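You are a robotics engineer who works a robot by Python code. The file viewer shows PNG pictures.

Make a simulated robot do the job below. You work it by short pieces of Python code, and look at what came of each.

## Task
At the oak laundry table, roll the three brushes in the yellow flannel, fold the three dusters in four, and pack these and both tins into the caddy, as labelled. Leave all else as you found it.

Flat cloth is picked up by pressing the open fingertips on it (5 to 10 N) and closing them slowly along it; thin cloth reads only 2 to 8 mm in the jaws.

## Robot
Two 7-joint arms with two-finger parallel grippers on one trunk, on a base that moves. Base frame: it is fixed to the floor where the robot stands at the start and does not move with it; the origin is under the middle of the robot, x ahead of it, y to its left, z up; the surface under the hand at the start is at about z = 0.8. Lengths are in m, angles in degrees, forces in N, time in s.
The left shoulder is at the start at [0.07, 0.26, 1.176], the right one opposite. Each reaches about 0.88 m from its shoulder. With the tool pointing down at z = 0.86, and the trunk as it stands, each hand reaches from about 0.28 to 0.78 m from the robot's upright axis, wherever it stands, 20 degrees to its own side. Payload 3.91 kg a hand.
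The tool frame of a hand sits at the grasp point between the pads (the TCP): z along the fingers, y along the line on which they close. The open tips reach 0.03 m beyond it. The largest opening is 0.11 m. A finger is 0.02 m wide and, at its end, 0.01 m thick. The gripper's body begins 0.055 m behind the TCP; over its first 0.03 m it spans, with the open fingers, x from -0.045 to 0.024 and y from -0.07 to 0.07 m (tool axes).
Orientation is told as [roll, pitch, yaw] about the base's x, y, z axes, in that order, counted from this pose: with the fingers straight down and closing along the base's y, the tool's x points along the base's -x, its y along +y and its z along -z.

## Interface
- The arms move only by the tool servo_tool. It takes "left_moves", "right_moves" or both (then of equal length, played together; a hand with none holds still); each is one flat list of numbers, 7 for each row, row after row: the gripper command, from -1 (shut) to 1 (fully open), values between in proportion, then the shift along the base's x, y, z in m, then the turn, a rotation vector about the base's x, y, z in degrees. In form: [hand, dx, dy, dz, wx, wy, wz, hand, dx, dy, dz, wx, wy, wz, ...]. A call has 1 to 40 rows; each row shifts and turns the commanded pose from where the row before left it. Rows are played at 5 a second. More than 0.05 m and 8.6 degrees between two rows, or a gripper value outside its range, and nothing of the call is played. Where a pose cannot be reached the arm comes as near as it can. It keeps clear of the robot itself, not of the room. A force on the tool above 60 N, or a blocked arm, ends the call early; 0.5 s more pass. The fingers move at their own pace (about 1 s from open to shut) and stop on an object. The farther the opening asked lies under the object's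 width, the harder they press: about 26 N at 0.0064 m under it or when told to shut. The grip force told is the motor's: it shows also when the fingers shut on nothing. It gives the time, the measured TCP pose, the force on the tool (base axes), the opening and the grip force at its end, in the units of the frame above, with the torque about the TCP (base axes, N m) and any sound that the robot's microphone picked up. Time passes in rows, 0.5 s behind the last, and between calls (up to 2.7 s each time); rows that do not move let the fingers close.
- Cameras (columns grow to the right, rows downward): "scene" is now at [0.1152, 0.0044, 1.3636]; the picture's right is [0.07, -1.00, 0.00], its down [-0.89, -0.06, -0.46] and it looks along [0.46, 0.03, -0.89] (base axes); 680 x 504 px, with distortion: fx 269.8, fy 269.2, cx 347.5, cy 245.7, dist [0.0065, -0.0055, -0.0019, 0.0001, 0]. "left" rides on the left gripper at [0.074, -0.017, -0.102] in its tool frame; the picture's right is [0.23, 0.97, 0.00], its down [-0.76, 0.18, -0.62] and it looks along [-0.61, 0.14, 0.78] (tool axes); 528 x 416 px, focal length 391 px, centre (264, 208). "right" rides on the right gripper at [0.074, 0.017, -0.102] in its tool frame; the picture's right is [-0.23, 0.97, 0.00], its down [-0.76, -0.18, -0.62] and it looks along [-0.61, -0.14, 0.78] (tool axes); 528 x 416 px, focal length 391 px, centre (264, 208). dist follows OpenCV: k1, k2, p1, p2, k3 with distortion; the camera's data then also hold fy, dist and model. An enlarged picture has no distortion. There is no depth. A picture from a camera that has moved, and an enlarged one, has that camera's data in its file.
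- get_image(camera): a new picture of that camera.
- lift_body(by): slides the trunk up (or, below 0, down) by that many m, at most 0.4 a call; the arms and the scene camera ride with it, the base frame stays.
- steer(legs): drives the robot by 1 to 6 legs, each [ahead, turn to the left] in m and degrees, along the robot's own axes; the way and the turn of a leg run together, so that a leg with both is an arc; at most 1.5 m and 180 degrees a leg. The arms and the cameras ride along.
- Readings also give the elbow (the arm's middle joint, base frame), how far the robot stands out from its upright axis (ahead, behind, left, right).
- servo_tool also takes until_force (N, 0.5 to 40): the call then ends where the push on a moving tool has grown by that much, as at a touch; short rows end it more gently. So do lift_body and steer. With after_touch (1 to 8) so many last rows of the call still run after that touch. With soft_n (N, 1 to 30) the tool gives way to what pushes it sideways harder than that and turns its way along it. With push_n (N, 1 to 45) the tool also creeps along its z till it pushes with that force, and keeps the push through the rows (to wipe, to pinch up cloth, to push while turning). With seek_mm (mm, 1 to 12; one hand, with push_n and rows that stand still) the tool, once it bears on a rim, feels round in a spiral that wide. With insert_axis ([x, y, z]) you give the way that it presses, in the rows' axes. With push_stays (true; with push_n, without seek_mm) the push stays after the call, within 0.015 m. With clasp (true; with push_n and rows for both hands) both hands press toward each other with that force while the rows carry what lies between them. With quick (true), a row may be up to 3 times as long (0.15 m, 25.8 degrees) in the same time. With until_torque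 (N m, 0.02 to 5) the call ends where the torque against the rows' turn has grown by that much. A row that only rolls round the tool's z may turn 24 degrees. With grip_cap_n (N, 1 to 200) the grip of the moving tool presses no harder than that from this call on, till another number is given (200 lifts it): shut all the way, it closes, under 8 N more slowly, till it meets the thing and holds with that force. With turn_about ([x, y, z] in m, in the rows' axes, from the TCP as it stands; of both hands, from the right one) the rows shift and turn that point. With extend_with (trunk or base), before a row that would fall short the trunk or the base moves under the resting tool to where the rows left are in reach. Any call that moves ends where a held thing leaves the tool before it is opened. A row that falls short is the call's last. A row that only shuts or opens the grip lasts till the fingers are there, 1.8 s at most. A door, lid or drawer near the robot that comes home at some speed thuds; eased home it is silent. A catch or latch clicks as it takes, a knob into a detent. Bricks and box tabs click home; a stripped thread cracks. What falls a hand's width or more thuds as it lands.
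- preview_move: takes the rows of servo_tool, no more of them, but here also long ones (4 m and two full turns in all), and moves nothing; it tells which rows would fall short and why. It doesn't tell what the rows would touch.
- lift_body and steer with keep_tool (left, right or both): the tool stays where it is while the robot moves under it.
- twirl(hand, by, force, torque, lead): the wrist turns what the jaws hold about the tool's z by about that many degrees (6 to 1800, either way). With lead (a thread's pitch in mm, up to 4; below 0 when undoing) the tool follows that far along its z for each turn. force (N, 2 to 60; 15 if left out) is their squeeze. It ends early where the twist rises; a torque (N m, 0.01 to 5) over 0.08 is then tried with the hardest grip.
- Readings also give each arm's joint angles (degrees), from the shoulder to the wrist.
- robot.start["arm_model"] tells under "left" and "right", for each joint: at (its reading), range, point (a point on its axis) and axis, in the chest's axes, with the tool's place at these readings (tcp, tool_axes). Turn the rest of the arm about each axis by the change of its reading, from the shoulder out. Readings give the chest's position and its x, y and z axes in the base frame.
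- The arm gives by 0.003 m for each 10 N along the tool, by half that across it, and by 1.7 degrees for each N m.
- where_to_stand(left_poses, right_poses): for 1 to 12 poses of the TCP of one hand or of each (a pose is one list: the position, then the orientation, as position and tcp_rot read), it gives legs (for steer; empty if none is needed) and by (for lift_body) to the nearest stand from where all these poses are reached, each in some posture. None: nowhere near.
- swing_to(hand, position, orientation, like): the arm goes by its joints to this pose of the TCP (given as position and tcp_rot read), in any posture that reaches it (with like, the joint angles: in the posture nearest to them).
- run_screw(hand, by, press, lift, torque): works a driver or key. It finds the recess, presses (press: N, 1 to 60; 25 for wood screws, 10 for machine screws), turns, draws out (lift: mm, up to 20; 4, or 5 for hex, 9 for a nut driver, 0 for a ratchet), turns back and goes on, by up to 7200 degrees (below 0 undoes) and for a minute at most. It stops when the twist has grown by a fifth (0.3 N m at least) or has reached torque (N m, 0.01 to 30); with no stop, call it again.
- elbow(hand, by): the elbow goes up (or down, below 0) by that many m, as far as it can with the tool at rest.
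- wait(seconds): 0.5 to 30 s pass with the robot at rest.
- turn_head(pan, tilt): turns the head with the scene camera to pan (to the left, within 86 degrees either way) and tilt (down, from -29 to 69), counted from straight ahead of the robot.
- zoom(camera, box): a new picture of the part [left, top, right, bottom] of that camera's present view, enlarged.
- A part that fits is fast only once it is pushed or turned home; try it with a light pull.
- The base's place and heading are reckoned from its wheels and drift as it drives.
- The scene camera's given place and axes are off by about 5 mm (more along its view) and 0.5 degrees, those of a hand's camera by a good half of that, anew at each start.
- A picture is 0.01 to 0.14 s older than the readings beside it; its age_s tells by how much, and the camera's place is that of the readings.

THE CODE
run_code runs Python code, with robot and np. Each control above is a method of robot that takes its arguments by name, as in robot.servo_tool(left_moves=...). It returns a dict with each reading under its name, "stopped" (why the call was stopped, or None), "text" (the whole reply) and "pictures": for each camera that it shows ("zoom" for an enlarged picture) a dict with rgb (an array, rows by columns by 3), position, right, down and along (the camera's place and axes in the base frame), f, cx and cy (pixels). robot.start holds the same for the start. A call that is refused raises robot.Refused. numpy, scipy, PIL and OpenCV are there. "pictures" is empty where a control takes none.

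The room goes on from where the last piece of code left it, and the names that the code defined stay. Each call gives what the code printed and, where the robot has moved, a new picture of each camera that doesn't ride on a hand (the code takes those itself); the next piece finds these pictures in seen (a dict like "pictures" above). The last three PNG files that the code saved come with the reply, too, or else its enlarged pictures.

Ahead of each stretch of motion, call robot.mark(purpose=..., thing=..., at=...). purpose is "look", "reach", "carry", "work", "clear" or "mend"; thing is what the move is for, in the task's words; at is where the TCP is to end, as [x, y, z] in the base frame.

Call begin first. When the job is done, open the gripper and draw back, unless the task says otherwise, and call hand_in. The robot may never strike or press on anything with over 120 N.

Request:
begin()

```text
The code runs in /workdir/runs/start0.
time: 0.0
left_position: [0.5733, 0.2354, 0.9388]
left_tcp_rot: [0.0, 0.1, -0.1]
left_ft_force: [0.0, 0.0, 0.0]
left_torque: [0.0, 0.0, 0.0]
left_finger_gap: 0.11
left_grasp_force: 0.0
left_joint angles: [106.5, 26.0, -115.0, 89.7, -72.5, 14.9, 152.6]
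left_elbow: [0.412, 0.401, 1.263]
right_position: [0.5498, -0.2519, 0.9552]
right_tcp_rot: [-0.1, 0.1, 0.0]
right_ft_force: [0.0, 0.0, 0.0]
right_torque: [0.0, 0.0, 0.0]
right_finger_gap: 0.11
right_grasp_force: 0.0
right_joint angles: [108.2, 30.5, -112.6, 96.6, -75.2, 14.1, 154.8]
right_elbow: [0.397, -0.428, 1.271]
trunk travel left (down, up): [-0.686, 0.254]
robot x, y, heading: [0.0011, 0.0013, 0.2]
stands out: [0.62, 0.28, 0.48, 0.51]
chest position: [0.0003, 0.0, 1.1758]
chest axes: [[1.0, 0.0, -0.0002], [0.0, 1.0, 0.0], [0.0002, 0.0, 1.0]]
head pan, tilt: [3.9, 62.7]
at 0 s; pictures: scene
```

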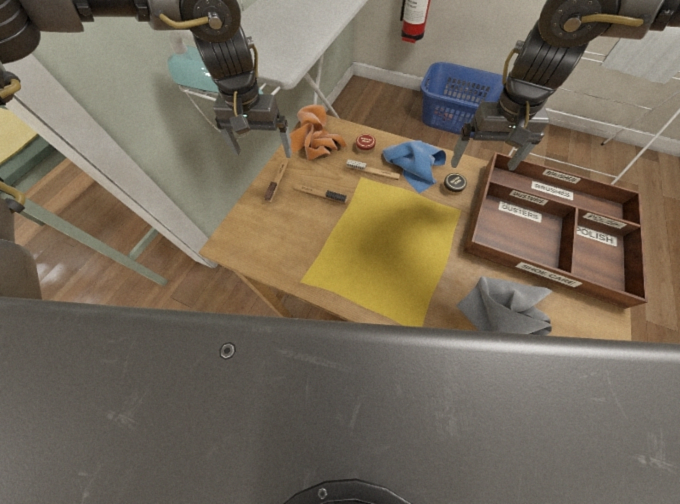

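```python
print(robot.start.keys())
for k,v in robot.start.items():
    if k not in('pictures',): print(k, v)
p=robot.start['pictures']['scene']
print({k:v for k,v in p.items() if k!='rgb'})
from PIL import Image
def sv(p,name):
    Image.fromarray(p['rgb']).save(name)
z=robot.zoom(camera='scene',box=[190,90,430,270])
print(z.keys(), z['text'])
sv(z['pictures']['zoom'],'a.png')
z2=robot.zoom(camera='scene',box=[420,130,670,350]);sv(z2['pictures']['zoom'],'b.png')
z3=robot.zoom(camera='scene',box=[280,140,540,340]);sv(z3['pictures']['zoom'],'c.png')
```

```text
dict_keys(['stopped', 'text', 'time', 'left_position', 'left_tcp_rot', 'left_ft_force', 'left_torque', 'left_finger_gap', 'left_grasp_force', 'left_joint angles', 'left_elbow', 'right_position', 'right_tcp_rot', 'right_ft_force', 'right_torque', 'right_finger_gap', 'right_grasp_force', 'right_joint angles', 'right_elbow', 'trunk travel left (down, up)', 'robot x, y, heading', 'stands out', 'chest position', 'chest axes', 'head pan, tilt', 'pictures', 'arm_model'])
stopped None
text time: 0.0
left_position: [0.5733, 0.2354, 0.9388]
left_tcp_rot: [0.0, 0.1, -0.1]
left_ft_force: [0.0, 0.0, 0.0]
left_torque: [0.0, 0.0, 0.0]
left_finger_gap: 0.11
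left_grasp_force: 0.0
left_joint angles: [106.5, 26.0, -115.0, 89.7, -72.5, 14.9, 152.6]
left_elbow: [0.412, 0.401, 1.263]
right_position: [0.5498, -0.2519, 0.9552]
right_tcp_rot: [-0.1, 0.1, 0.0]
right_ft_force: [0.0, 0.0, 0.0]
right_torque: [0.0, 0.0, 0.0]
right_finger_gap: 0.11
right_grasp_force: 0.0
right_joint angles: [108.2, 30.5, -112.6, 96.6, -75.2, 14.1, 154.8]
right_elbow: [0.397, -0.428, 1.271]
trunk travel left (down, up): [-0.686, 0.254]
robot x, y, heading: [0.0011, 0.0013, 0.2]
stands out: [0.62, 0.28, 0.48, 0.51]
chest position: [0.0003, 0.0, 1.1758]
chest axes: [[1.0, 0.0, -0.0002], [0.0, 1.0, 0.0], [0.0002, 0.0, 1.0]]
head pan, tilt: [3.9, 62.7]
time 0.0
left_position [0.5733, 0.2354, 0.9388]
left_tcp_rot [0.0, 0.1, -0.1]
left_ft_force [0.0, 0.0, 0.0]
left_torque [0.0, 0.0, 0.0]
left_finger_gap 0.11
left_grasp_force 0.0
left_joint angles [106.5, 26.0, -115.0, 89.7, -72.5, 14.9, 152.6]
left_elbow [0.412, 0.401, 1.263]
right_position [0.5498, -0.2519, 0.9552]
right_tcp_rot [-0.1, 0.1, 0.0]
right_ft_force [0.0, 0.0, 0.0]
right_torque [0.0, 0.0, 0.0]
right_finger_gap 0.11
right_grasp_force 0.0
right_joint angles [108.2, 30.5, -112.6, 96.6, -75.2, 14.1, 154.8]
right_elbow [0.397, -0.428, 1.271]
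trunk travel left (down, up) [-0.686, 0.254]
robot x, y, heading [0.0011, 0.0013, 0.2]
stands out [0.62, 0.28, 0.48, 0.51]
chest position [0.0003, 0.0, 1.1758]
chest axes [[1.0, 0.0, -0.0002], [0.0, 1.0, 0.0], [0.0002, 0.0, 1.0]]
head pan, tilt [3.9, 62.7]
arm_model {'left': {'at': [106.5, 26.05, -114.97, 89.72, -72.53, 14.91, 152.64], 'range': [[-66.0, 170.0], [-23.0, 147.0], [-147.0, 147.0], [2.0, 144.0], [-84.0, 84.0], [-115.0, 115.0], [-172.0, 172.0]], 'point': [[0.0698, 0.1878, 0.0001], [0.0698, 0.2602, 0.0001], [0.1675, 0.31, 0.0291], [0.4113, 0.4011, 0.0877], [0.5553, 0.2263, 0.0282], [0.573, 0.2355, -0.0467], [0.573, 0.2355, -0.1017]], 'axis': [[0.0, -1.0, 0.0], [-0.2842, 0.0, 0.9588], [-0.8614, -0.4391, -0.2553], [0.0799, 0.3793, -0.9218], [-0.8589, -0.4432, -0.2568], [-0.4586, 0.8887, 0.0002], [0.0005, 0.0001, 1.0]], 'slides': [False, False, False, False, False, False, False], 'tcp': [0.5729, 0.2355, -0.2367], 'tool_axes': [[-1.0, 0.0011, 0.0005], [0.0011, 1.0, -0.0001], [-0.0005, -0.0001, -1.0]]}, 'right': {'at': [108.2, 30.51, -112.64, 96.61, -75.22, 14.06, 154.8], 'range': [[-66.0, 170.0], [-23.0, 147.0], [-147.0, 147.0], [2.0, 144.0], [-84.0, 84.0], [-115.0, 115.0], [-172.0, 172.0]], 'point': [[0.0698, -0.1878, 0.0001], [0.0698, -0.2601, 0.0001], [0.1627, -0.3178, 0.0306], [0.397, -0.4276, 0.0952], [0.5327, -0.2435, 0.0449], [0.5496, -0.2516, -0.0303], [0.5495, -0.2517, -0.0853]], 'axis': [[0.0, -1.0, 0.0], [0.3125, 0.0, -0.9499], [0.8184, -0.5077, 0.2692], [-0.1027, 0.3317, 0.9378], [0.878, -0.4128, 0.2422], [0.4258, 0.9048, -0.0014], [-0.0014, -0.001, -1.0]], 'slides': [False, False, False, False, False, False, False], 'tcp': [0.5494, -0.2518, -0.2203], 'tool_axes': [[-1.0, 0.0001, 0.0014], [0.0001, 1.0, -0.001], [-0.0014, -0.001, -1.0]]}}
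{'position': array([0.1152, 0.0044, 1.3636]), 'right': array([ 0.0684, -0.9977,  0.    ]), 'down': array([-0.8869, -0.0608, -0.4579]), 'along': array([ 0.4568,  0.0313, -0.889 ]), 'f': 269.8, 'cx': 347.5, 'cy': 245.7, 'fy': 269.2, 'dist': array([ 0.0065, -0.0055, -0.0019,  0.0001,  0.    ]), 'model': 'radial', 'age_s': 0.019}
dict_keys(['stopped', 'text', '2.82 times; it has an f, cx and cy of its own', 'pictures']) 2.82 times; it has an f, cx and cy of its own
at 0 s; pictures: a.png, b.png, c.png
```

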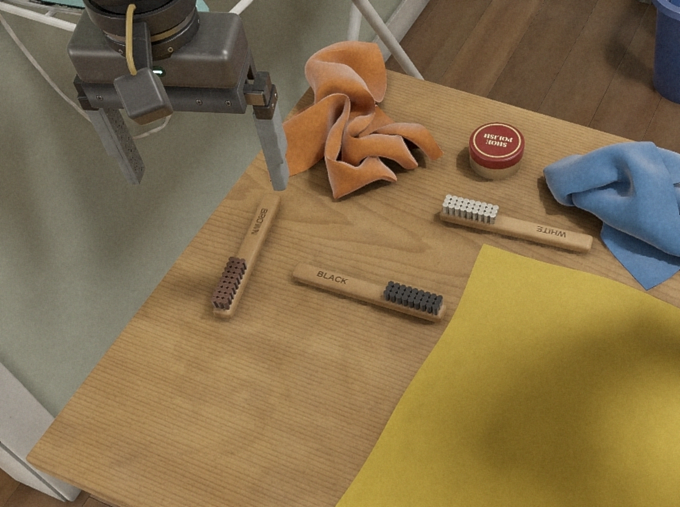

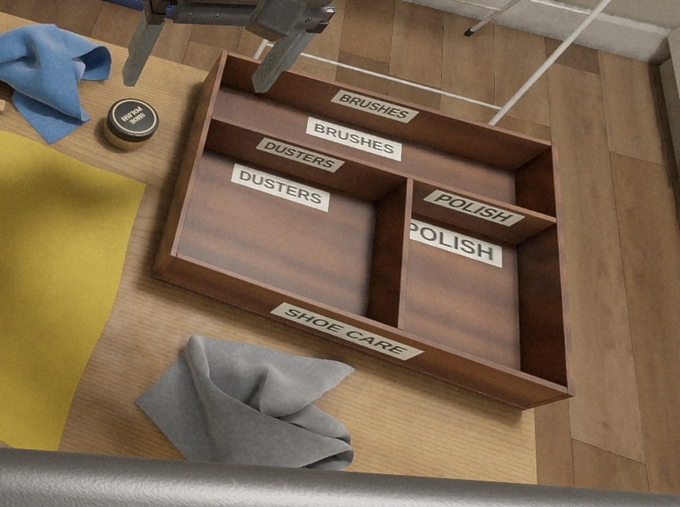

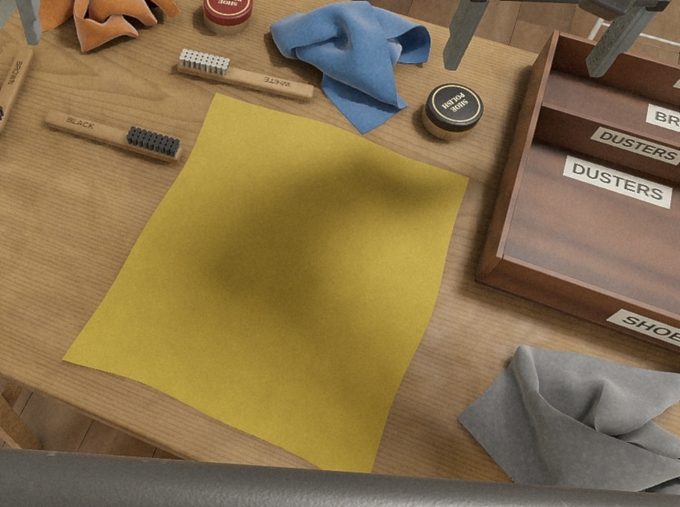

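```python
L=robot.get_image(camera='left');R=robot.get_image(camera='right')
pl=L['pictures']['left'];pr=R['pictures']['right']
sv(pl,'a.png');sv(pr,'b.png')
for p in(pl,pr):print({k:v for k,v in p.items() if k!='rgb'})
S0=robot.get_image(camera='scene')['pictures']['scene']
Image.fromarray(S0['rgb']).resize((1360,1008),Image.LANCZOS).save('c.png')
pl0,pr0=pl,pr
```

```text
{'position': array([0.5002, 0.2166, 1.0412]), 'right': array([-2.273e-01,  9.738e-01, -4.000e-04]), 'down': array([0.7621, 0.1782, 0.6225]), 'along': array([ 0.6062,  0.1411, -0.7826]), 'f': 390.6, 'cx': 264.0, 'cy': 208.0, 'age_s': 0.029}
{'position': array([ 0.4759, -0.2345,  1.0578]), 'right': array([ 0.2261,  0.9741, -0.0018]), 'down': array([ 0.7627, -0.1759,  0.6224]), 'along': array([ 0.606 , -0.1421, -0.7827]), 'f': 390.6, 'cx': 264.0, 'cy': 208.0, 'age_s': 0.041}
at 0 s; pictures: a.png, b.png, c.png
```

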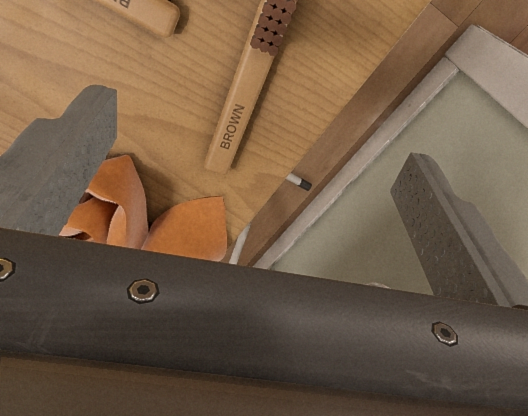

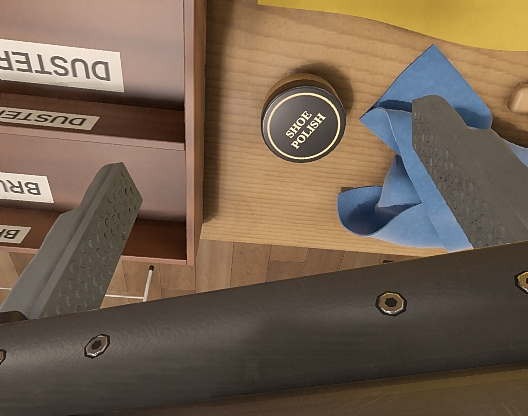

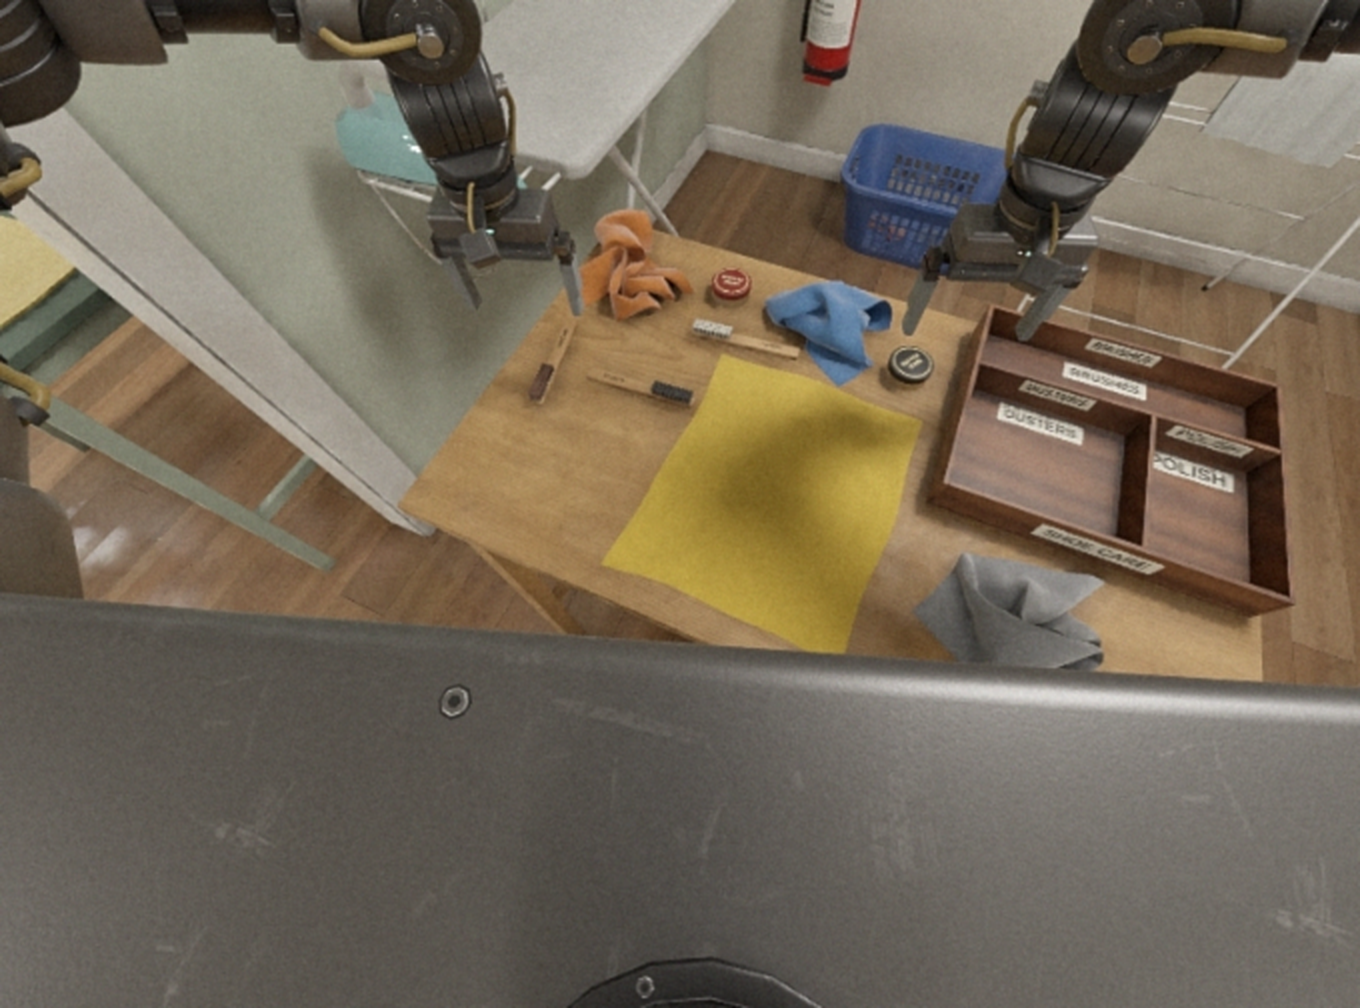

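```python
import cv2
from scipy.spatial.transform import Rotation as Rot
def ray(p,u,v):
    fy=p.get('fy',p['f'])
    if 'dist' in p and p['dist'] is not None:
        K=np.array([[p['f'],0,p['cx']],[0,fy,p['cy']],[0,0,1.]])
        x,y=cv2.undistortPoints(np.array([[[u,v]]],float),K,np.array(p['dist'],float))[0,0]
    else:
        x,y=(u-p['cx'])/p['f'],(v-p['cy'])/fy
    d=np.array(p['along'])+x*np.array(p['right'])+y*np.array(p['down'])
    return np.array(p['position']),d/np.linalg.norm(d)
def onz(p,u,v,z):
    o,d=ray(p,u,v);return o+d*(z-o[2])/d[2]
def proj(p,X):
    X=np.atleast_2d(np.array(X,float))-np.array(p['position'])
    c=np.stack([X@p['right'],X@p['down'],X@p['along']],1)
    fy=p.get('fy',p['f'])
    K=np.array([[p['f'],0,p['cx']],[0,fy,p['cy']],[0,0,1.]])
    dist=np.array(p['dist'],float) if p.get('dist') is not None else np.zeros(5)
    uv,_=cv2.projectPoints(c,np.zeros(3),np.zeros(3),K,dist)
    return uv[:,0]
def tri(*obs):
    A=np.zeros((3,3));b=np.zeros(3);rs=[]
    for p,u,v in obs:
        o,d=ray(p,u,v);M=np.eye(3)-np.outer(d,d);A+=M;b+=M@o;rs.append((o,M))
    X=np.linalg.solve(A,b)
    return X,[round(float(np.linalg.norm(M@(X-o))),4) for o,M in rs]
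za,zb,zc=z['pictures']['zoom'],z2['pictures']['zoom'],z3['pictures']['zoom']
print({k:v for k,v in za.items() if k!='rgb'})
np.set_printoptions(precision=4,suppress=True)
print('blue corner',tri((zc,364,134),(pr0,433,44)))
print('black tin top',tri((zc,453,106),(pr0,302,126)))
print('yellow corner',tri((zc,468,179),(pr0,258,3)))
print('brown handle end',tri((za,271,197),(pl0,217,168)))
print('orange corner',tri((za,333,198),(pl0,130,155)))
print('caddy far left top',tri((zb,224,50),(pr0,191,264)))
print('caddy div left top',tri((zb,212,119),(pr0,186,146)))
```

```text
{'position': array([0.1152, 0.0044, 1.3636]), 'right': array([ 0.0684, -0.9977,  0.    ]), 'down': array([-0.8869, -0.0608, -0.4579]), 'along': array([ 0.4568,  0.0313, -0.889 ]), 'f': 760.5, 'cx': 445.5, 'cy': 437.7, 'age_s': 0.019}
blue corner (array([ 0.5671, -0.1504,  0.8068]), [0.001, 0.001])
black tin top (array([ 0.5952, -0.2377,  0.8234]), [0.0008, 0.0008])
yellow corner (array([ 0.5215, -0.2506,  0.8024]), [0.0015, 0.0015])
brown handle end (array([0.6609, 0.2172, 0.799 ]), [0.0018, 0.0018])
orange corner (array([0.6643, 0.155 , 0.7987]), [0.0015, 0.0015])
caddy far left top (array([ 0.6598, -0.3302,  0.8681]), [0.0003, 0.0003])
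caddy div left top (array([ 0.5786, -0.3098,  0.8491]), [0.0026, 0.0026])
at 0 s; pictures: none, as the robot has not moved
```

```python
from PIL import ImageDraw
def ortho(ps,x0,x1,y0,y1,z=0.8,res=0.001,name=None,grid=0.05,T=None):
    # image up = +x, left = +y
    xs=np.arange(x1,x0,-res);ys=np.arange(y1,y0,-res)
    X,Y=np.meshgrid(xs,ys,indexing='ij')
    P=np.stack([X.ravel(),Y.ravel(),np.full(X.size,z)],1)
    if T is not None: P=T(P)
    out=np.zeros(X.shape+(3,),np.uint8)
    if isinstance(ps,dict):ps=[ps]
    for p in ps:
        Q=P-np.array(p['position']);d=Q@p['along']
        a=(Q@p['right'])/d;b=(Q@p['down'])/d
        if p.get('dist') is not None:
            k1,k2,p1,p2,k3=p['dist'];r2=a*a+b*b;f=1+k1*r2+k2*r2**2+k3*r2**3
            a,b=a*f+2*p1*a*b+p2*(r2+2*a*a),b*f+p1*(r2+2*b*b)+2*p2*a*b
        u=(p['cx']+p['f']*a).reshape(X.shape).astype(np.float32);v=(p['cy']+p.get('fy',p['f'])*b).reshape(X.shape).astype(np.float32)
        h,w=p['rgb'].shape[:2]
        m=(u>=0)&(u<=w-1)&(v>=0)&(v<=h-1)&(d.reshape(X.shape)>0)
        im=cv2.remap(np.ascontiguousarray(p['rgb']),u,v,cv2.INTER_CUBIC)
        out[m]=im[m]
    raw=out.copy()
    I=Image.fromarray(out);D=ImageDraw.Draw(I,'RGBA')
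    if grid:
        for x in np.arange(np.ceil(x0/grid)*grid,x1,grid):
            r=(x1-x)/res;D.line([(0,r),(out.shape[1],r)],fill=(0,255,255,70));D.text((2,r-10),f'{x:.2f}',fill=(255,255,255,255))
        for y in np.arange(np.ceil(y0/grid)*grid,y1,grid):
            c=(y1-y)/res;D.line([(c,0),(c,out.shape[0])],fill=(0,255,255,70));D.text((c+2,2),f'{y:.2f}',fill=(255,255,255,255))
    if name:I.save(name)
    return raw
def zm(box,cam='scene'):
    return robot.zoom(camera=cam,box=[int(b) for b in box])['pictures']['zoom']
ortho([S0,za,zb,zc],0.05,0.9,-0.8,0.45,name='a.png');
```

```text
at 0 s; pictures: a.png
```

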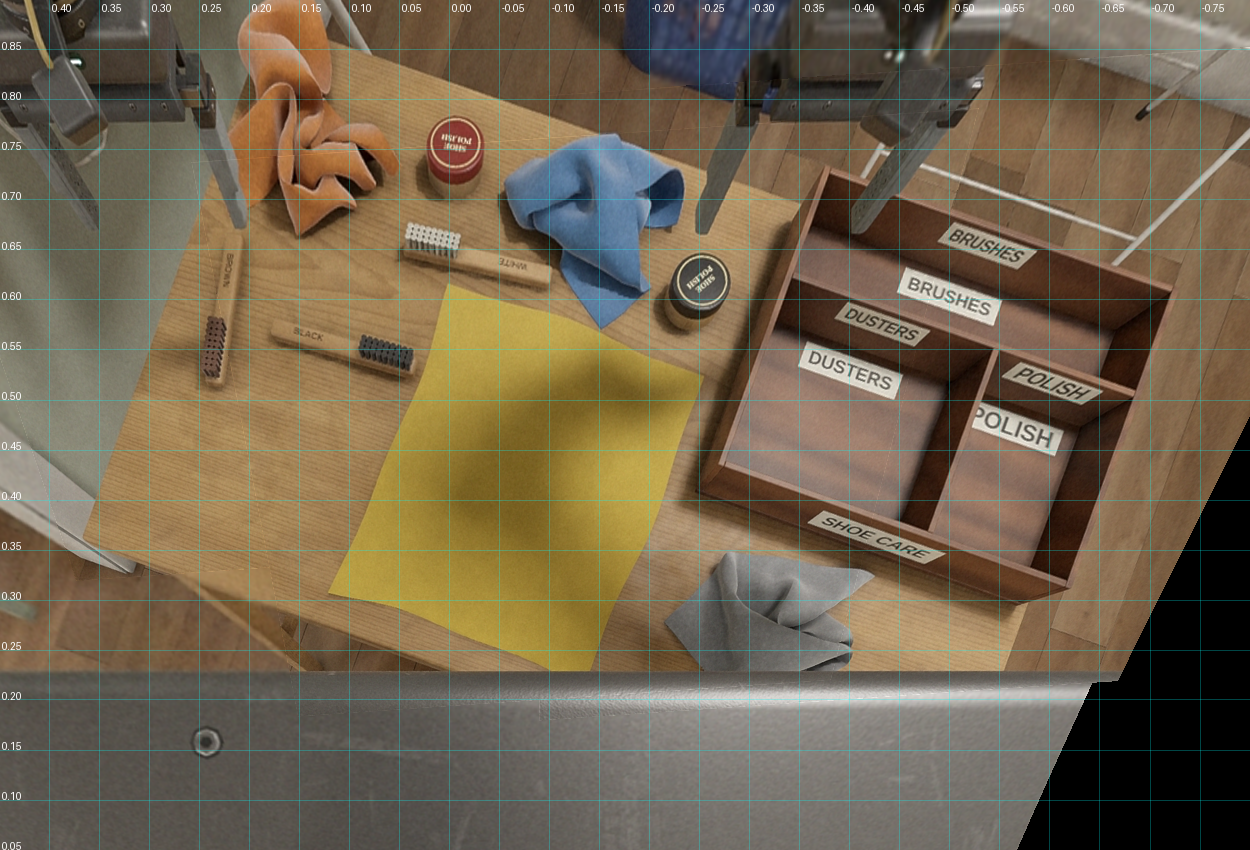

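```python
zo=zm([265,95,375,177]);sv(zo,'a.png')
zbl=zm([365,125,475,207]);sv(zbl,'b.png')
zg=zm([450,260,563,344]);sv(zg,'c.png')
```

```text
at 0 s; pictures: a.png, b.png, c.png
```

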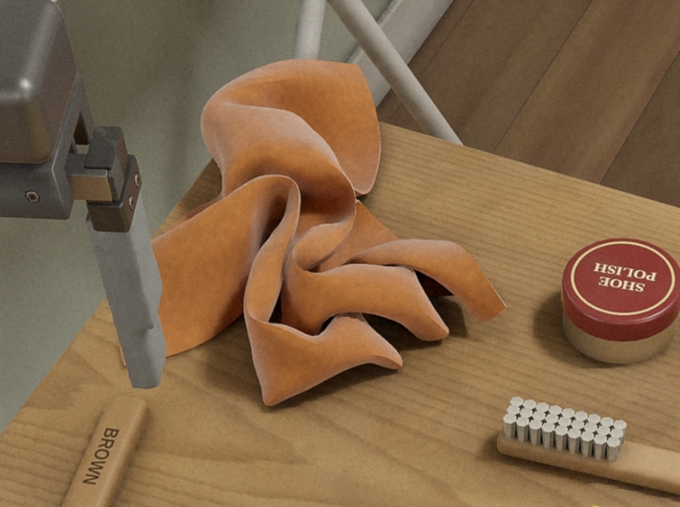

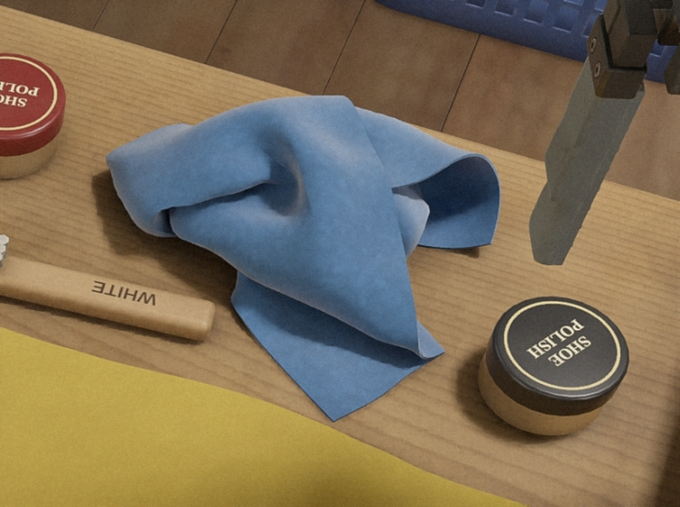

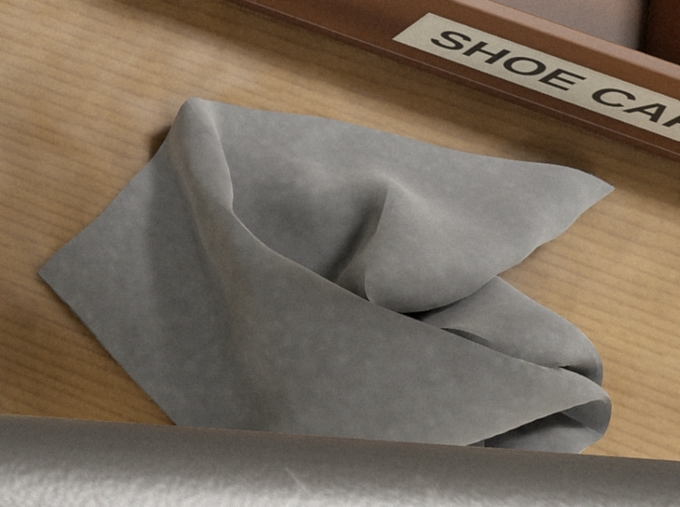

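```python
AM=robot.start['arm_model']
R0=np.array([[-1,0,0],[0,1,0],[0,0,-1.]])
def Rtool(rpy): return Rot.from_euler('xyz',rpy,degrees=True).as_matrix()@R0
def rpy_of(R): return Rot.from_matrix(R@R0.T).as_euler('xyz',degrees=True)
def fk(hand,q,pts=False):
    m=AM[hand];R=np.eye(3);t=np.zeros(3);P=[];A=[]
    for i in range(7):
        a=np.array(m['axis'][i]);p=np.array(m['point'][i])
        P.append(R@p+t);A.append(R@a)
        Ri=Rot.from_rotvec(a*np.radians(q[i]-m['at'][i])).as_matrix()
        t=R@(p-Ri@p)+t;R=R@Ri
    X=R@np.array(m['tcp'])+t;Rt=R@np.array(m['tool_axes']).T
    return (X,Rt,np.array(P),np.array(A)) if pts else (X,Rt)
def ik(hand,X,R,q0=None,it=80):
    m=AM[hand];q=np.array(m['at'] if q0 is None else q0,float);rg=np.array(m['range'])
    for k in range(it):
        x,r,P,A=fk(hand,q,True)
        e=np.r_[X-x,0.3*Rot.from_matrix(R@r.T).as_rotvec()]
        if np.linalg.norm(e)<3e-4:break
        J=np.r_[np.cross(A,x-P).T,0.3*A.T]
        w=np.ones(7)
        for _ in range(2):
            Jw=J*w;dq=w*(Jw.T@np.linalg.solve(Jw@Jw.T+1e-4*np.eye(6),e))
            bad=((q<=rg[:,0]+1.01)&(dq<0))|((q>=rg[:,1]-1.01)&(dq>0));w[bad]=0
        dq=np.degrees(dq);s=np.abs(dq).max()
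        if s>12:dq*=12/s
        q=np.clip(q+dq,rg[:,0]+1,rg[:,1]-1)
    return q,np.linalg.norm(e)
for h in('left','right'):
    X,Rr,P,A=fk(h,AM[h]['at'],True);print(X,np.linalg.norm(np.diff(P,axis=0),axis=1))
# table edges
def O(px,py): return np.array([0.9-py*0.001,0.45-px*0.001])
a=onz(zc,0,378,0.8);b=onz(zc,160,450,0.8);c=onz(za,27,460,0.8);print(a,b,c)
d=onz(za,390,70,0.8);e=onz(zb,200,72,0.8);print(d,e, np.degrees(np.arctan2(*(d-e)[[0,1]])), np.degrees(np.arctan2(*(c-b)[[0,1]])))
print(robot.where_to_stand(left_poses=[[0.66,0.16,0.83,0,0,-18]],right_poses=[[0.45,-0.55,0.85,0,0,-18],[0.25,-0.1,0.83,0,0,-18]])['text'])
```

```text
[ 0.5729  0.2355 -0.2367] [0.0724 0.1134 0.2668 0.2342 0.0775 0.055 ]
[ 0.5494 -0.2518 -0.2203] [0.0723 0.1135 0.2667 0.2342 0.0775 0.055 ]
[0.2872 0.1725 0.8   ] [0.2358 0.0307 0.8   ] [0.3607 0.3657 0.8   ]
[0.8586 0.1171 0.8   ] [ 0.6949 -0.3403  0.8   ] 19.698945626216794 20.449372827453804
legs: [[0.15, 0.0]]
by: 0.1
at 0 s; pictures: scene
```

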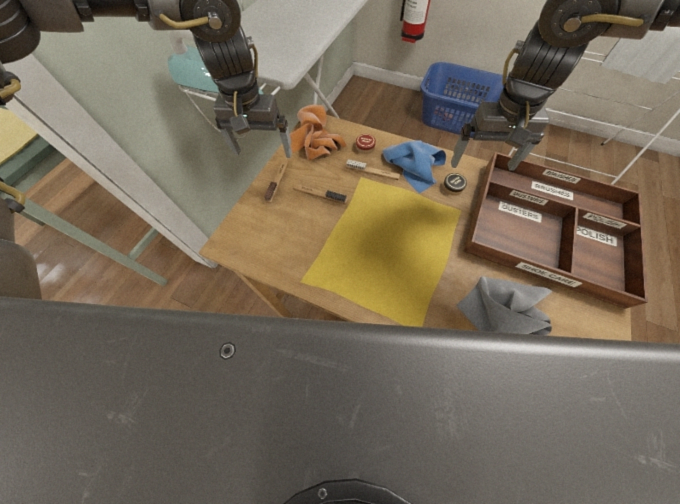

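```python
def reach_ok(hand,X,R,cz=1.176):
    Xc=np.array(X)-[0,0,cz]
    best=None
    for dq in([0]*7,[-30,20,20,10,0,0,-60],[-60,10,40,20,20,-30,-120]):
        q,e=ik(hand,Xc,R,np.array(AM[hand]['at'])+dq,it=50)
        if e<1e-3:return q
    return None
for cz in(1.10,1.176,1.28):
    print('chest',cz)
    for x in np.arange(0.85,0.2,-0.05):
        print(f'{x:.2f}',''.join('#' if reach_ok('left',[x,y,0.83],Rtool([0,0,-45]),cz) is not None else '.' for y in np.arange(0.5,-0.31,-0.05)))
```

```text
chest 1.1
0.85 .................
0.80 .................
0.75 .................
0.70 ...#####.........
0.65 ###########......
0.60 ############.....
0.55 #############....
0.50 #############....
0.45 #############....
0.40 #############....
0.35 #############....
0.30 ##...............
0.25 #................
chest 1.176
0.85 .................
0.80 .................
0.75 .................
0.70 ...####..........
0.65 ###########......
0.60 ############.....
0.55 ############.....
0.50 #############....
0.45 #############....
0.40 #############....
0.35 #############....
0.30 ####...#....#....
0.25 ##...............
chest 1.28
0.85 .................
0.80 .................
0.75 .................
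0.70 .................
0.65 .##########......
0.60 ############.....
0.55 ############.....
0.50 #############....
0.45 #############....
0.40 #############....
0.35 #############....
0.30 #############....
0.25 ########...##....
at 0 s; pictures: none, as the robot has not moved
```

```python
robot.mark(purpose='reach',thing='oak laundry table',at=[0.52,0.04,0.94])
r=robot.steer(legs=[[-0.10,-20]])
print(r['text'])
```

```text
time: 2.1
left_position: [0.5212, 0.045, 0.9383]
left_tcp_rot: [0.0, 0.1, -19.8]
left_ft_force: [0.0, 0.2, -0.1]
left_torque: [-0.02, -0.01, 0.01]
left_finger_gap: 0.11
left_grasp_force: 0.2
left_joint angles: [106.5, 26.0, -114.9, 89.7, -72.6, 14.9, 152.7]
left_elbow: [0.425, 0.255, 1.263]
right_position: [0.3346, -0.4051, 0.955]
right_tcp_rot: [-0.1, 0.1, -19.8]
right_ft_force: [0.0, 0.1, -0.2]
right_torque: [-0.01, -0.01, 0.0]
right_finger_gap: 0.11
right_grasp_force: 0.0
right_joint angles: [108.2, 30.5, -112.6, 96.6, -75.3, 14.0, 154.8]
right_elbow: [0.131, -0.519, 1.271]
trunk travel left (down, up): [-0.686, 0.254]
robot x, y, heading: [-0.096, 0.0121, -20.1]
stands out: [0.63, 0.28, 0.48, 0.5]
chest position: [-0.0974, 0.0174, 1.1758]
chest axes: [[0.9411, -0.338, -0.0008], [0.338, 0.9411, -0.0005], [0.0009, 0.0002, 1.0]]
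head pan, tilt: [3.9, 62.7]
at 2 s; pictures: scene
```

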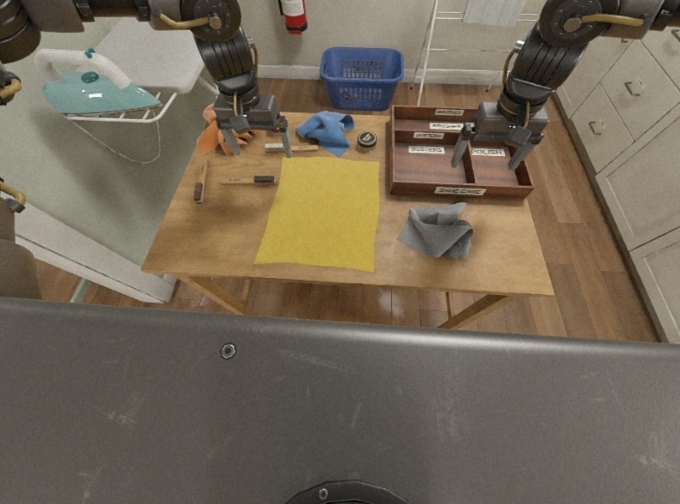

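```python
TH=-20.0
RW=Rot.from_euler('z',TH,degrees=True).as_matrix();OW=np.array([-0.0974,0.0174,0])
def B(X): return RW@np.array(X,float)+OW
def W(X): return RW.T@(np.array(X,float)-OW)
def pW(p):
    q=dict(p);q['position']=W(p['position'])
    for k in('right','down','along'):q[k]=RW.T@np.array(p[k])
    return q
def img(cam): return pW(robot.get_image(camera=cam)['pictures'][cam])
def zm(box,cam='scene'): return pW(robot.zoom(camera=cam,box=[int(round(b)) for b in box])['pictures']['zoom'])
def zat(X,w=113,cam='scene'):
    s=img(cam);u,v=proj(s,X)[0];H,Wd=s['rgb'].shape[:2];h=w*H/Wd
    u=np.clip(u,w/2,Wd-w/2);v=np.clip(v,h/2,H-h/2)
    return zm([u-w/2,v-h/2,u+w/2,v+h/2],cam)
def tiles(x0,x1,y0,y1,z=0.8,w=150):
    s=img('scene');uv=proj(s,[[x,y,z] for x in(x0,x1) for y in(y0,y1)])
    a=np.clip(uv.min(0),0,[680,504]);b=np.clip(uv.max(0),0,[680,504]);h=w*504/680;out=[s]
    for u in np.arange(a[0],b[0],w-4):
        for v in np.arange(a[1],b[1],h-4):
            u_=min(u,680-w);v_=min(v,504-h)
            out.append(zm([u_,v_,u_+w,v_+h]))
    return out
def top(x0,x1,y0,y1,name='a.png',z=0.8,res=0.001,w=150,grid=0.05):
    T=tiles(x0,x1,y0,y1,z,w);ortho(T,x0,x1,y0,y1,z=z,res=res,name=name,grid=grid);return T
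za,zb,zc,zo,zbl,zg,S0,pl0,pr0=[pW(p) if i in(0,1,2,6,7,8) else pW(p) for i,p in enumerate([za,zb,zc,zo,zbl,zg,S0,pl0,pr0])]
T1=top(0.28,0.92,-0.56,0.54)
pl1=img('left');pr1=img('right');sv(pl1,'b.png');sv(pr1,'c.png')
```

```text
at 2 s; pictures: a.png, b.png, c.png
```

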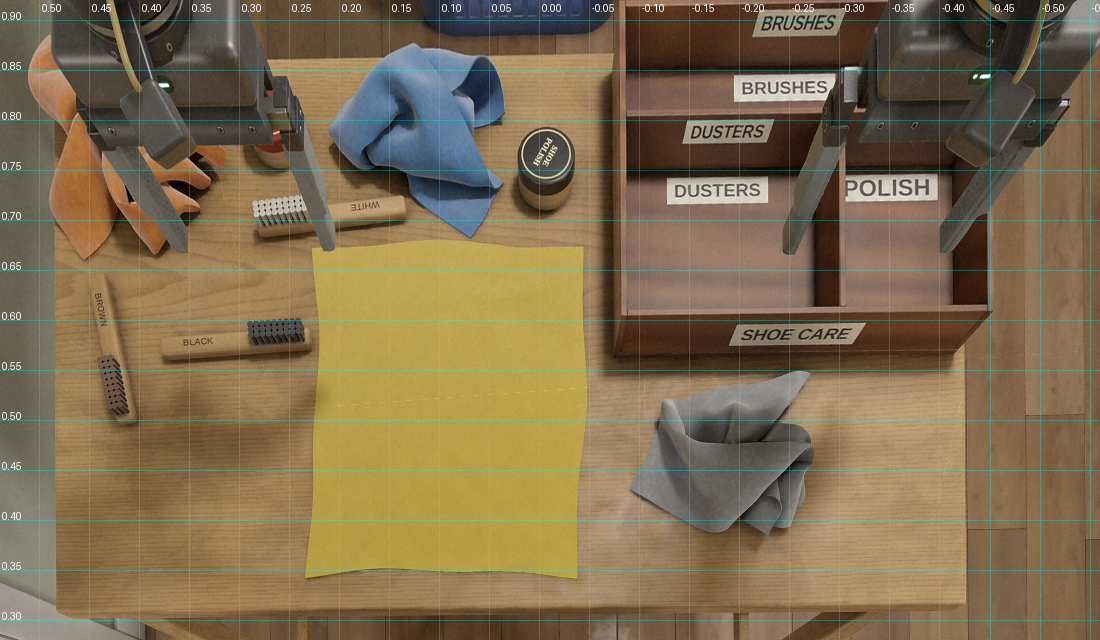

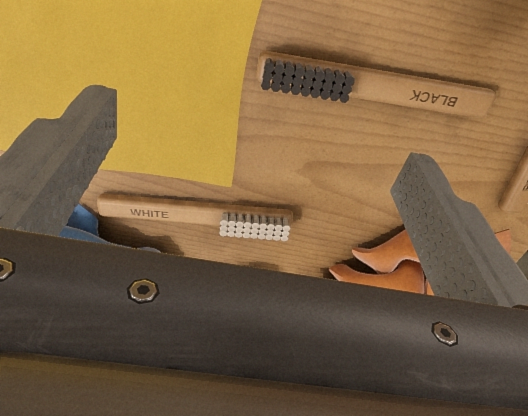

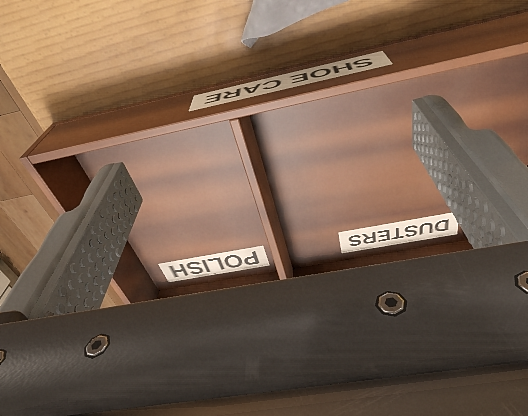

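```python
zbk=zat([0.575,0.35,0.81],113);sv(zbk,'a.png')
zcd=zm([380,95,540,213]);sv(zcd,'b.png')
zl=zm([240,20,510,233],'left');sv(zl,'c.png')
```

```text
at 2 s; pictures: a.png, b.png, c.png
```

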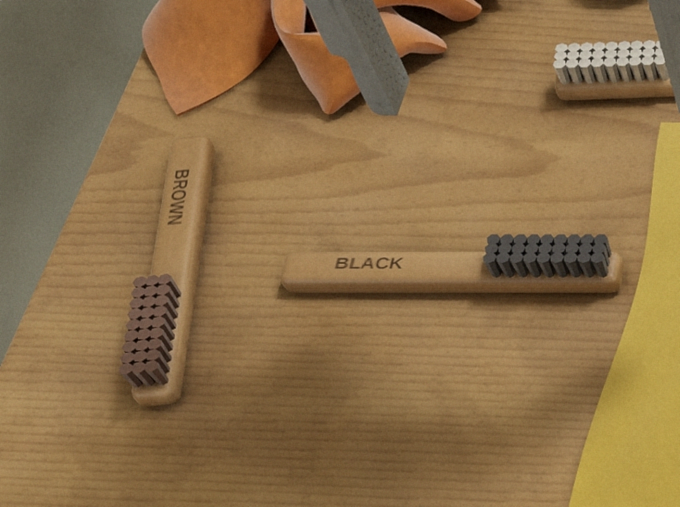

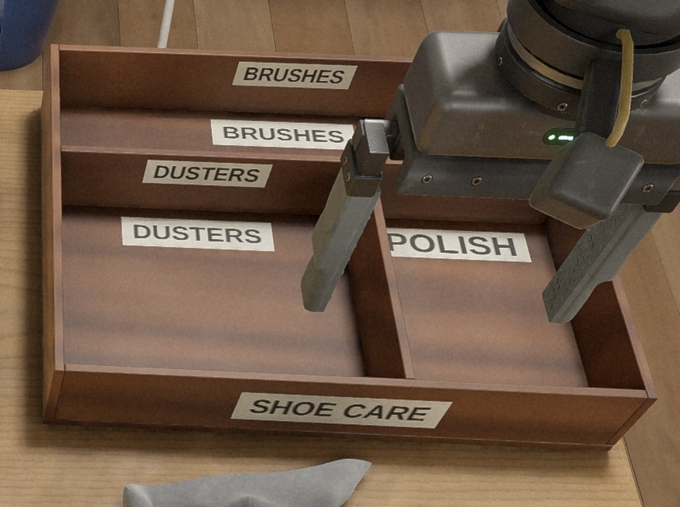

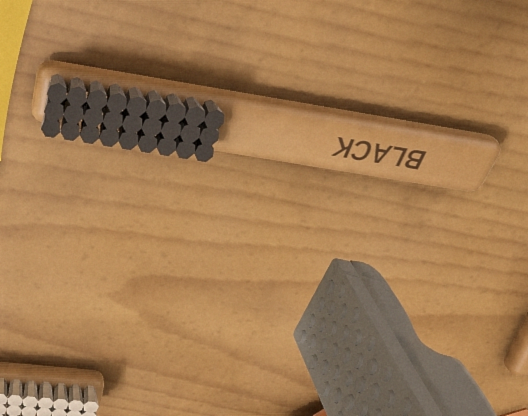

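```python
print('B letter',tri((zbk,340,263),(zl,417,159)))
print('K letter',tri((zbk,397,263),(zl,341,149)))
print('bristle far left tuft',tri((zbk,494,238),(zl,204,153)))
print('bristle far right tuft',tri((zbk,600,238),(zl,50,130)))
print('bristle near left tuft',tri((zbk,490,257),(zl,213,117)))
print('caddy front right top outer',tri((zcd,657,399),(pr1,21,157)))
print('div front top',tri((zcd,409,378),(pr1,235,121)))
print('DUSTERS label',tri((zcd,122,245),(pr1,458,212)), tri((zcd,274,251),(pr1,338,232)))
print('shoe label',tri((zcd,452,401),(pr1,188,111)))
for n,(u,v) in dict(FLt=(50,44),FLin=(60,51),divLfar=(62,146),divLnear=(62,152),NLin=(64,365),NLout=(54,371),NRin=(645,390),divNL=(404,378),divNR=(415,378)).items():
    print(n,onz(zcd,u,v,0.85),onz(zcd,u,v,0.856))
for n,(u,v) in dict(NLb=(43,422),NRb=(609,450)).items(): print(n,onz(zcd,u,v,0.80))
for n,(u,v) in dict(farfloor=(62,110),divfloorL=(62,207),divfloorR=(543,223)).items(): print(n,onz(zcd,u,v,0.806))
ortho(zbk,0.48,0.74,0.2,0.5,z=0.812,res=0.0004,name='a.png',grid=0.02);
ortho(pl1,0.48,0.78,0.1,0.5,z=0.812,res=0.0004,name='b.png',grid=0.02);
```

```text
B letter (array([0.5669, 0.3496, 0.8146]), [0.0029, 0.0029])
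K letter (array([0.5709, 0.3268, 0.8112]), [0.003, 0.003])
bristle far left tuft (array([0.5801, 0.2836, 0.8189]), [0.003, 0.003])
bristle far right tuft (array([0.5857, 0.2379, 0.8155]), [0.0022, 0.0022])
bristle near left tuft (array([0.5686, 0.2821, 0.8202]), [0.0028, 0.0028])
caddy front right top outer (array([ 0.5678, -0.413 ,  0.8455]), [0.002, 0.002])
div front top (array([ 0.5687, -0.272 ,  0.853 ]), [0.0015, 0.0015])
DUSTERS label (array([ 0.7052, -0.1238,  0.811 ]), [0.0009, 0.0009]) (array([ 0.7019, -0.2212,  0.8155]), [0.0006, 0.0006])
shoe label (array([ 0.561 , -0.2988,  0.844 ]), [0.0013, 0.0013])
FLt [ 0.8483 -0.0712  0.85  ] [ 0.8398 -0.0703  0.856 ]
FLin [ 0.8415 -0.078   0.85  ] [ 0.833 -0.077  0.856]
divLfar [ 0.7475 -0.0787  0.85  ] [ 0.7401 -0.0778  0.856 ]
divLnear [ 0.7419 -0.0787  0.85  ] [ 0.7345 -0.0777  0.856 ]
NLin [ 0.5654 -0.0786  0.85  ] [ 0.5601 -0.0777  0.856 ]
NLout [ 0.5605 -0.0729  0.85  ] [ 0.5553 -0.072   0.856 ]
NRin [ 0.5712 -0.4068  0.85  ] [ 0.5659 -0.402   0.856 ]
divNL [ 0.57   -0.2718  0.85  ] [ 0.5647 -0.2686  0.856 ]
divNR [ 0.5705 -0.2781  0.85  ] [ 0.5651 -0.2748  0.856 ]
NLb [ 0.5634 -0.0736  0.8   ]
NRb [ 0.5672 -0.4143  0.8   ]
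farfloor [ 0.839  -0.0862  0.806 ]
divfloorL [ 0.7417 -0.0855  0.806 ]
divfloorR [ 0.7503 -0.4076  0.806 ]
at 2 s; pictures: a.png, b.png
```

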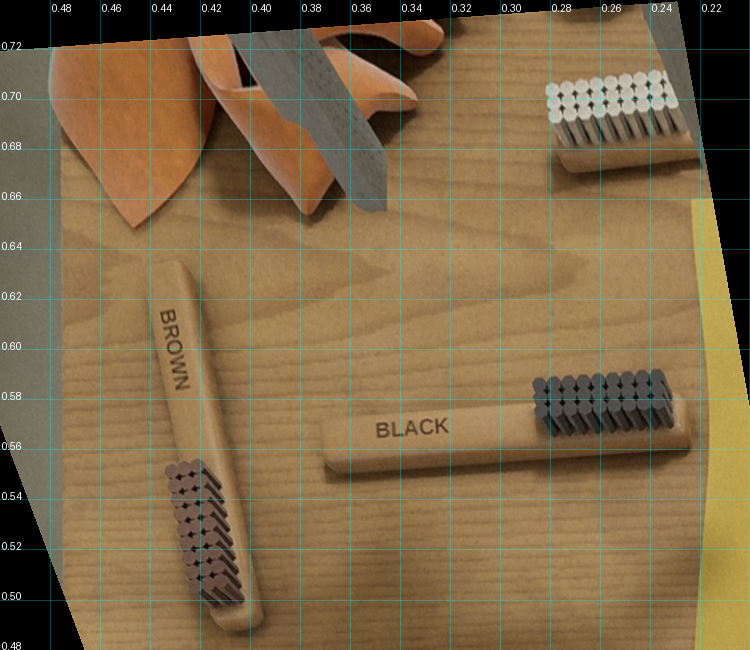

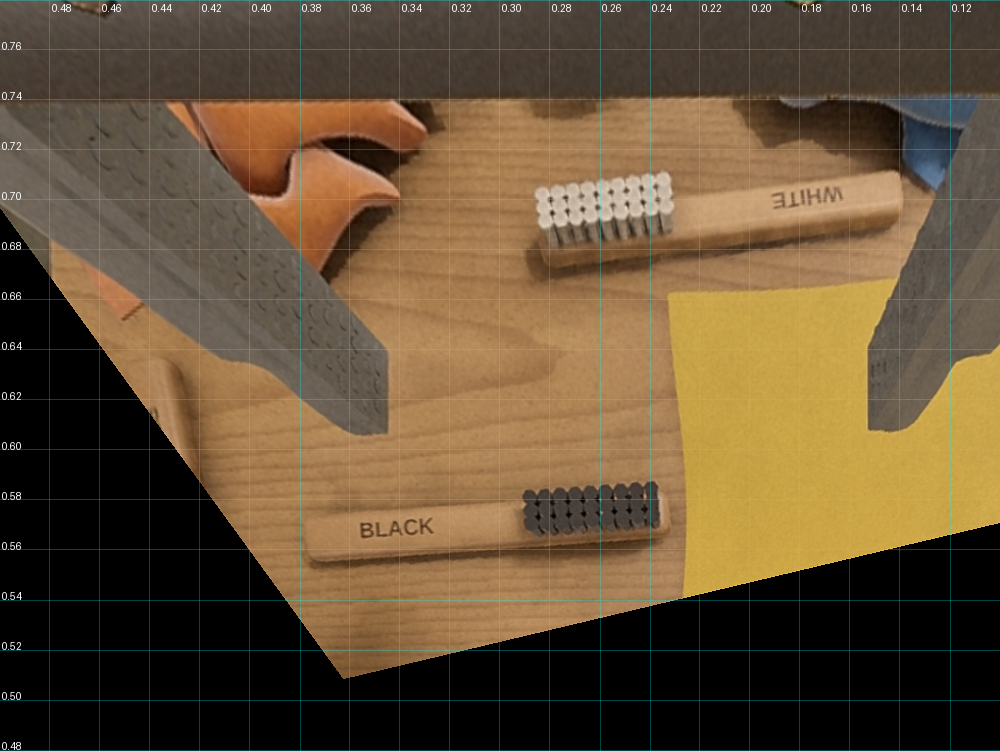

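```python
from scipy.spatial.transform import Slerp
ST={'r':r}
def ori(yaw,tu=0,tv=0):
    return Rot.from_rotvec([tv,-tu,0],degrees=True).as_matrix()@Rot.from_euler('z',yaw,degrees=True).as_matrix()@R0
def cur(h):
    r=ST['r'];R=RW.T@Rtool(r[h+'_tcp_rot']);X=W(r[h+'_position'])
    return X+0.03*R[:,2],R
GAP={'left':0.11,'right':0.11}
def status(r=None):
    r=r or ST['r']
    print('t',r['time'],'stopped',r['stopped'],'chest z',r['chest position'][2])
    for h in('left','right'):
        X,R=cur(h)
        print(h,'tip',X,'rpy',rpy_of(R).round(1),'F',(RW.T@np.array(r[h+'_ft_force'])).round(1),'gap',r[h+'_finger_gap'],'grip',r[h+'_grasp_force'],'q',r[h+'_joint angles'])
    for l in r['text'].split('\n'):
        if not any(l.startswith(k) for k in('time','left_','right_','trunk travel','robot x','stands out','chest','head pan')):print('  >',l)
def build(paths,v=0.04,w=7.5,blend=0.04,acc=0.35):
    # paths: {hand:[(tip,R,gap[,speed]),...]} equal lengths; returns per hand list of (tip,R,gap)
    hs=list(paths);n=len(paths[hs[0]]);K={}
    for h in hs:
        X,R=cur(h);g=GAP[h];k=[(X,R,g)]
        for wp in paths[h]:
            X=np.array(wp[0],float) if wp[0] is not None else X
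            R=wp[1] if len(wp)>1 and wp[1] is not None else R
            g=wp[2] if len(wp)>2 and wp[2] is not None else g
            k.append((X,R,g))
        K[h]=k
    sp=[min([paths[h][i][3] if len(paths[h][i])>3 else v for h in hs]) for i in range(n)]
    def lerp(h,s):
        i=min(int(s),n-1);f=s-i;a,b=K[h][i],K[h][i+1]
        dR=Rot.from_matrix(b[1]@a[1].T).as_rotvec()
        return a[0]+f*(b[0]-a[0]),Rot.from_rotvec(f*dR).as_matrix()@a[1],a[2]+f*(b[2]-a[2])
    Ls=[max(max(np.linalg.norm(K[h][i+1][0]-K[h][i][0]),0.2*np.linalg.norm(Rot.from_matrix(K[h][i+1][1]@K[h][i][1].T).as_rotvec())) for h in hs)+1e-6 for i in range(n)]
    def mix(a,b,f):
        dR=Rot.from_matrix(b[1]@a[1].T).as_rotvec()
        return a[0]+f*(b[0]-a[0]),Rot.from_rotvec(f*dR).as_matrix()@a[1],a[2]+f*(b[2]-a[2])
    def at(h,s):
        j=int(round(s))
        if 0<j<n and blend>0:
            fa=min(0.5,blend/Ls[j-1]);fb=min(0.5,blend/Ls[j])
            if j-fa<s<j+fb:
                t=(s-(j-fa))/(fa+fb)
                return mix(mix(lerp(h,j-fa),K[h][j],t),mix(K[h][j],lerp(h,j+fb),t),t)
        return lerp(h,s)
    S=np.linspace(0,n,n*60+1);D={h:[at(h,s) for s in S] for h in hs}
    dt=np.zeros(len(S)-1)
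    for h in hs:
        P=np.array([d[0]-0.03*d[1][:,2] for d in D[h]]);Rs=Rot.from_matrix(np.array([d[1] for d in D[h]]))
        dl=np.linalg.norm(np.diff(P,axis=0),axis=1);da=np.degrees((Rs[1:]*Rs[:-1].inv()).magnitude())
        vs=np.array([sp[min(int(s+1e-9),n-1)] for s in S[:-1]])
        dt=np.maximum(dt,np.maximum(dl/vs,da/w))
    dt+=1e-6;c=np.r_[0,np.cumsum(dt)];T=c[-1]
    mid=(c[1:]+c[:-1])/2;sc=np.minimum(1,np.sqrt(2*acc*np.maximum(np.minimum(mid,T-mid),1e-3)*2))
    c=np.r_[0,np.cumsum(dt/sc)];N=max(1,int(np.ceil(c[-1])))
    ss=np.interp(np.linspace(0,c[-1],N+1)[1:],c,S)
    return {h:[at(h,s) for s in ss] for h in hs}
def torows(h,seq):
    X,R=cur(h);P=X-0.03*R[:,2];rows=[]
    for X2,R2,g in seq:
        P2=X2-0.03*R2[:,2]
        rows.append([float(np.clip(g/0.055-1,-1,1))]+list(RW@(P2-P))+list(RW@Rot.from_matrix(R2@R.T).as_rotvec(degrees=True)))
        P,R=P2,R2
    return np.array(rows)
def play(rows,**kw):
    n=len(next(iter(rows.values())))
    parts=np.array_split(np.arange(n),int(np.ceil(n/40)))
    for idx in parts:
        r=robot.servo_tool(**{h+'_moves':[float(x) for x in np.array(rows[h])[idx].ravel()] for h in rows},**kw)
        ST['r']=r
        for h in rows:GAP[h]=(np.array(rows[h])[idx[-1]][0]+1)*0.055
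        if r['stopped']:break
    return r
def go(left=None,right=None,v=0.04,w=7.5,blend=0.04,pre=False,hold=0,**kw):
    paths={h:p for h,p in(('left',left),('right',right)) if p}
    seq=build(paths,v,w,blend)
    for h in seq:seq[h]+= [seq[h][-1]]*hold
    rows={h:torows(h,seq[h]) for h in seq}
    if pre:
        n=len(next(iter(rows.values())))
        if n>40:
            idx=np.linspace(0,n-1,40).round().astype(int);rows={h:torows(h,[seq[h][i] for i in idx]) for h in seq}
        t=robot.preview_move(**{h+'_moves':[float(x) for x in rows[h].ravel()] for h in rows})['text'];print(n,'rows:',t);return
    return play(rows,**kw)
def grip(n=1,left=None,right=None,**kw):
    rows={}
    for h,g in(('left',left),('right',right)):
        if g is not None:
            gs=np.linspace(GAP[h],g,n+1)[1:]
            rows[h]=np.array([[np.clip(x/0.055-1,-1,1),0,0,0,0,0,0] for x in gs])
    return play(rows,**kw)
def mark(purpose,thing,tip,R=None):
    R=ori(0) if R is None else R
    robot.mark(purpose=purpose,thing=thing,at=[round(float(x),4) for x in B(np.array(tip)-0.03*R[:,2])])
status()
go(left=[([0.57,0.425,0.87],ori(9.8),0.06),([0.571,0.427,0.82],None,0.05)],pre=True)
go(left=[([0.57,0.425,0.87],ori(9.8),0.06),([0.571,0.427,0.80],None,0.05),([0.571,0.427,0.88],),([0.567,0.1,0.86],ori(-90)),([0.567,0.1,0.80],),([0.694,0.2,0.87],ori(-84)),([0.694,0.2,0.80],ori(-84))],pre=True)
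go(left=[([0.66,0.19,0.87],ori(-90),0.04),([0.66,0.19,0.80],),([0.53,0.19,0.84],ori(-90,35)),([0.365,0.19,0.85],ori(-90)),([0.365,0.19,0.80],),([0.5,0.19,0.95],),([0.63,0.19,0.81],ori(-90,-25))],
   right=[([0.66,0.01,0.87],ori(90),0.04),([0.66,0.01,0.80],),([0.53,0.01,0.84],ori(90,35)),([0.365,0.01,0.85],ori(90)),([0.365,0.01,0.80],),([0.5,0.01,0.95],),([0.63,0.01,0.81],ori(90,-25))],pre=True)
```

```text
t 2.1 stopped None chest z 1.1758
left tip [0.5718 0.2375 0.9083] rpy [0.  0.1 0.2] F [-0.1  0.2 -0.1] gap 0.11 grip 0.2 q [106.5, 26.0, -114.9, 89.7, -72.6, 14.9, 152.7]
right tip [ 0.5504 -0.2493  0.925 ] rpy [-0.1  0.1  0.2] F [-0.   0.1 -0.2] gap 0.11 grip 0.0 q [108.2, 30.5, -112.6, 96.6, -75.3, 14.0, 154.8]
8 rows: every row is in reach
28 rows: every row is in reach
33 rows: left hand would fall short: row 32, 33 (row 32: joint 3 at its end (1 is at the shoulder); short by 0.025 m and 3.0 degrees; another posture of the arm reaches the last pose; with extend_with the robot looks for a place from which the rows are in reach)
right hand would fall short: row 13, 31, 32, 33 (row 13: joint 2, 3 at its end (1 is at the shoulder); short by 0.011 m and 1.0 degrees; no clear posture reaches the last pose from here; it does with the base 0.1 m ahead and 0.0 to the left; it does with the tool turned by [-10.0, -28.0, 0.0] degrees about the base axes; with extend_with the robot looks for a place from which the rows are in reach)
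at 2 s; pictures: scene
```

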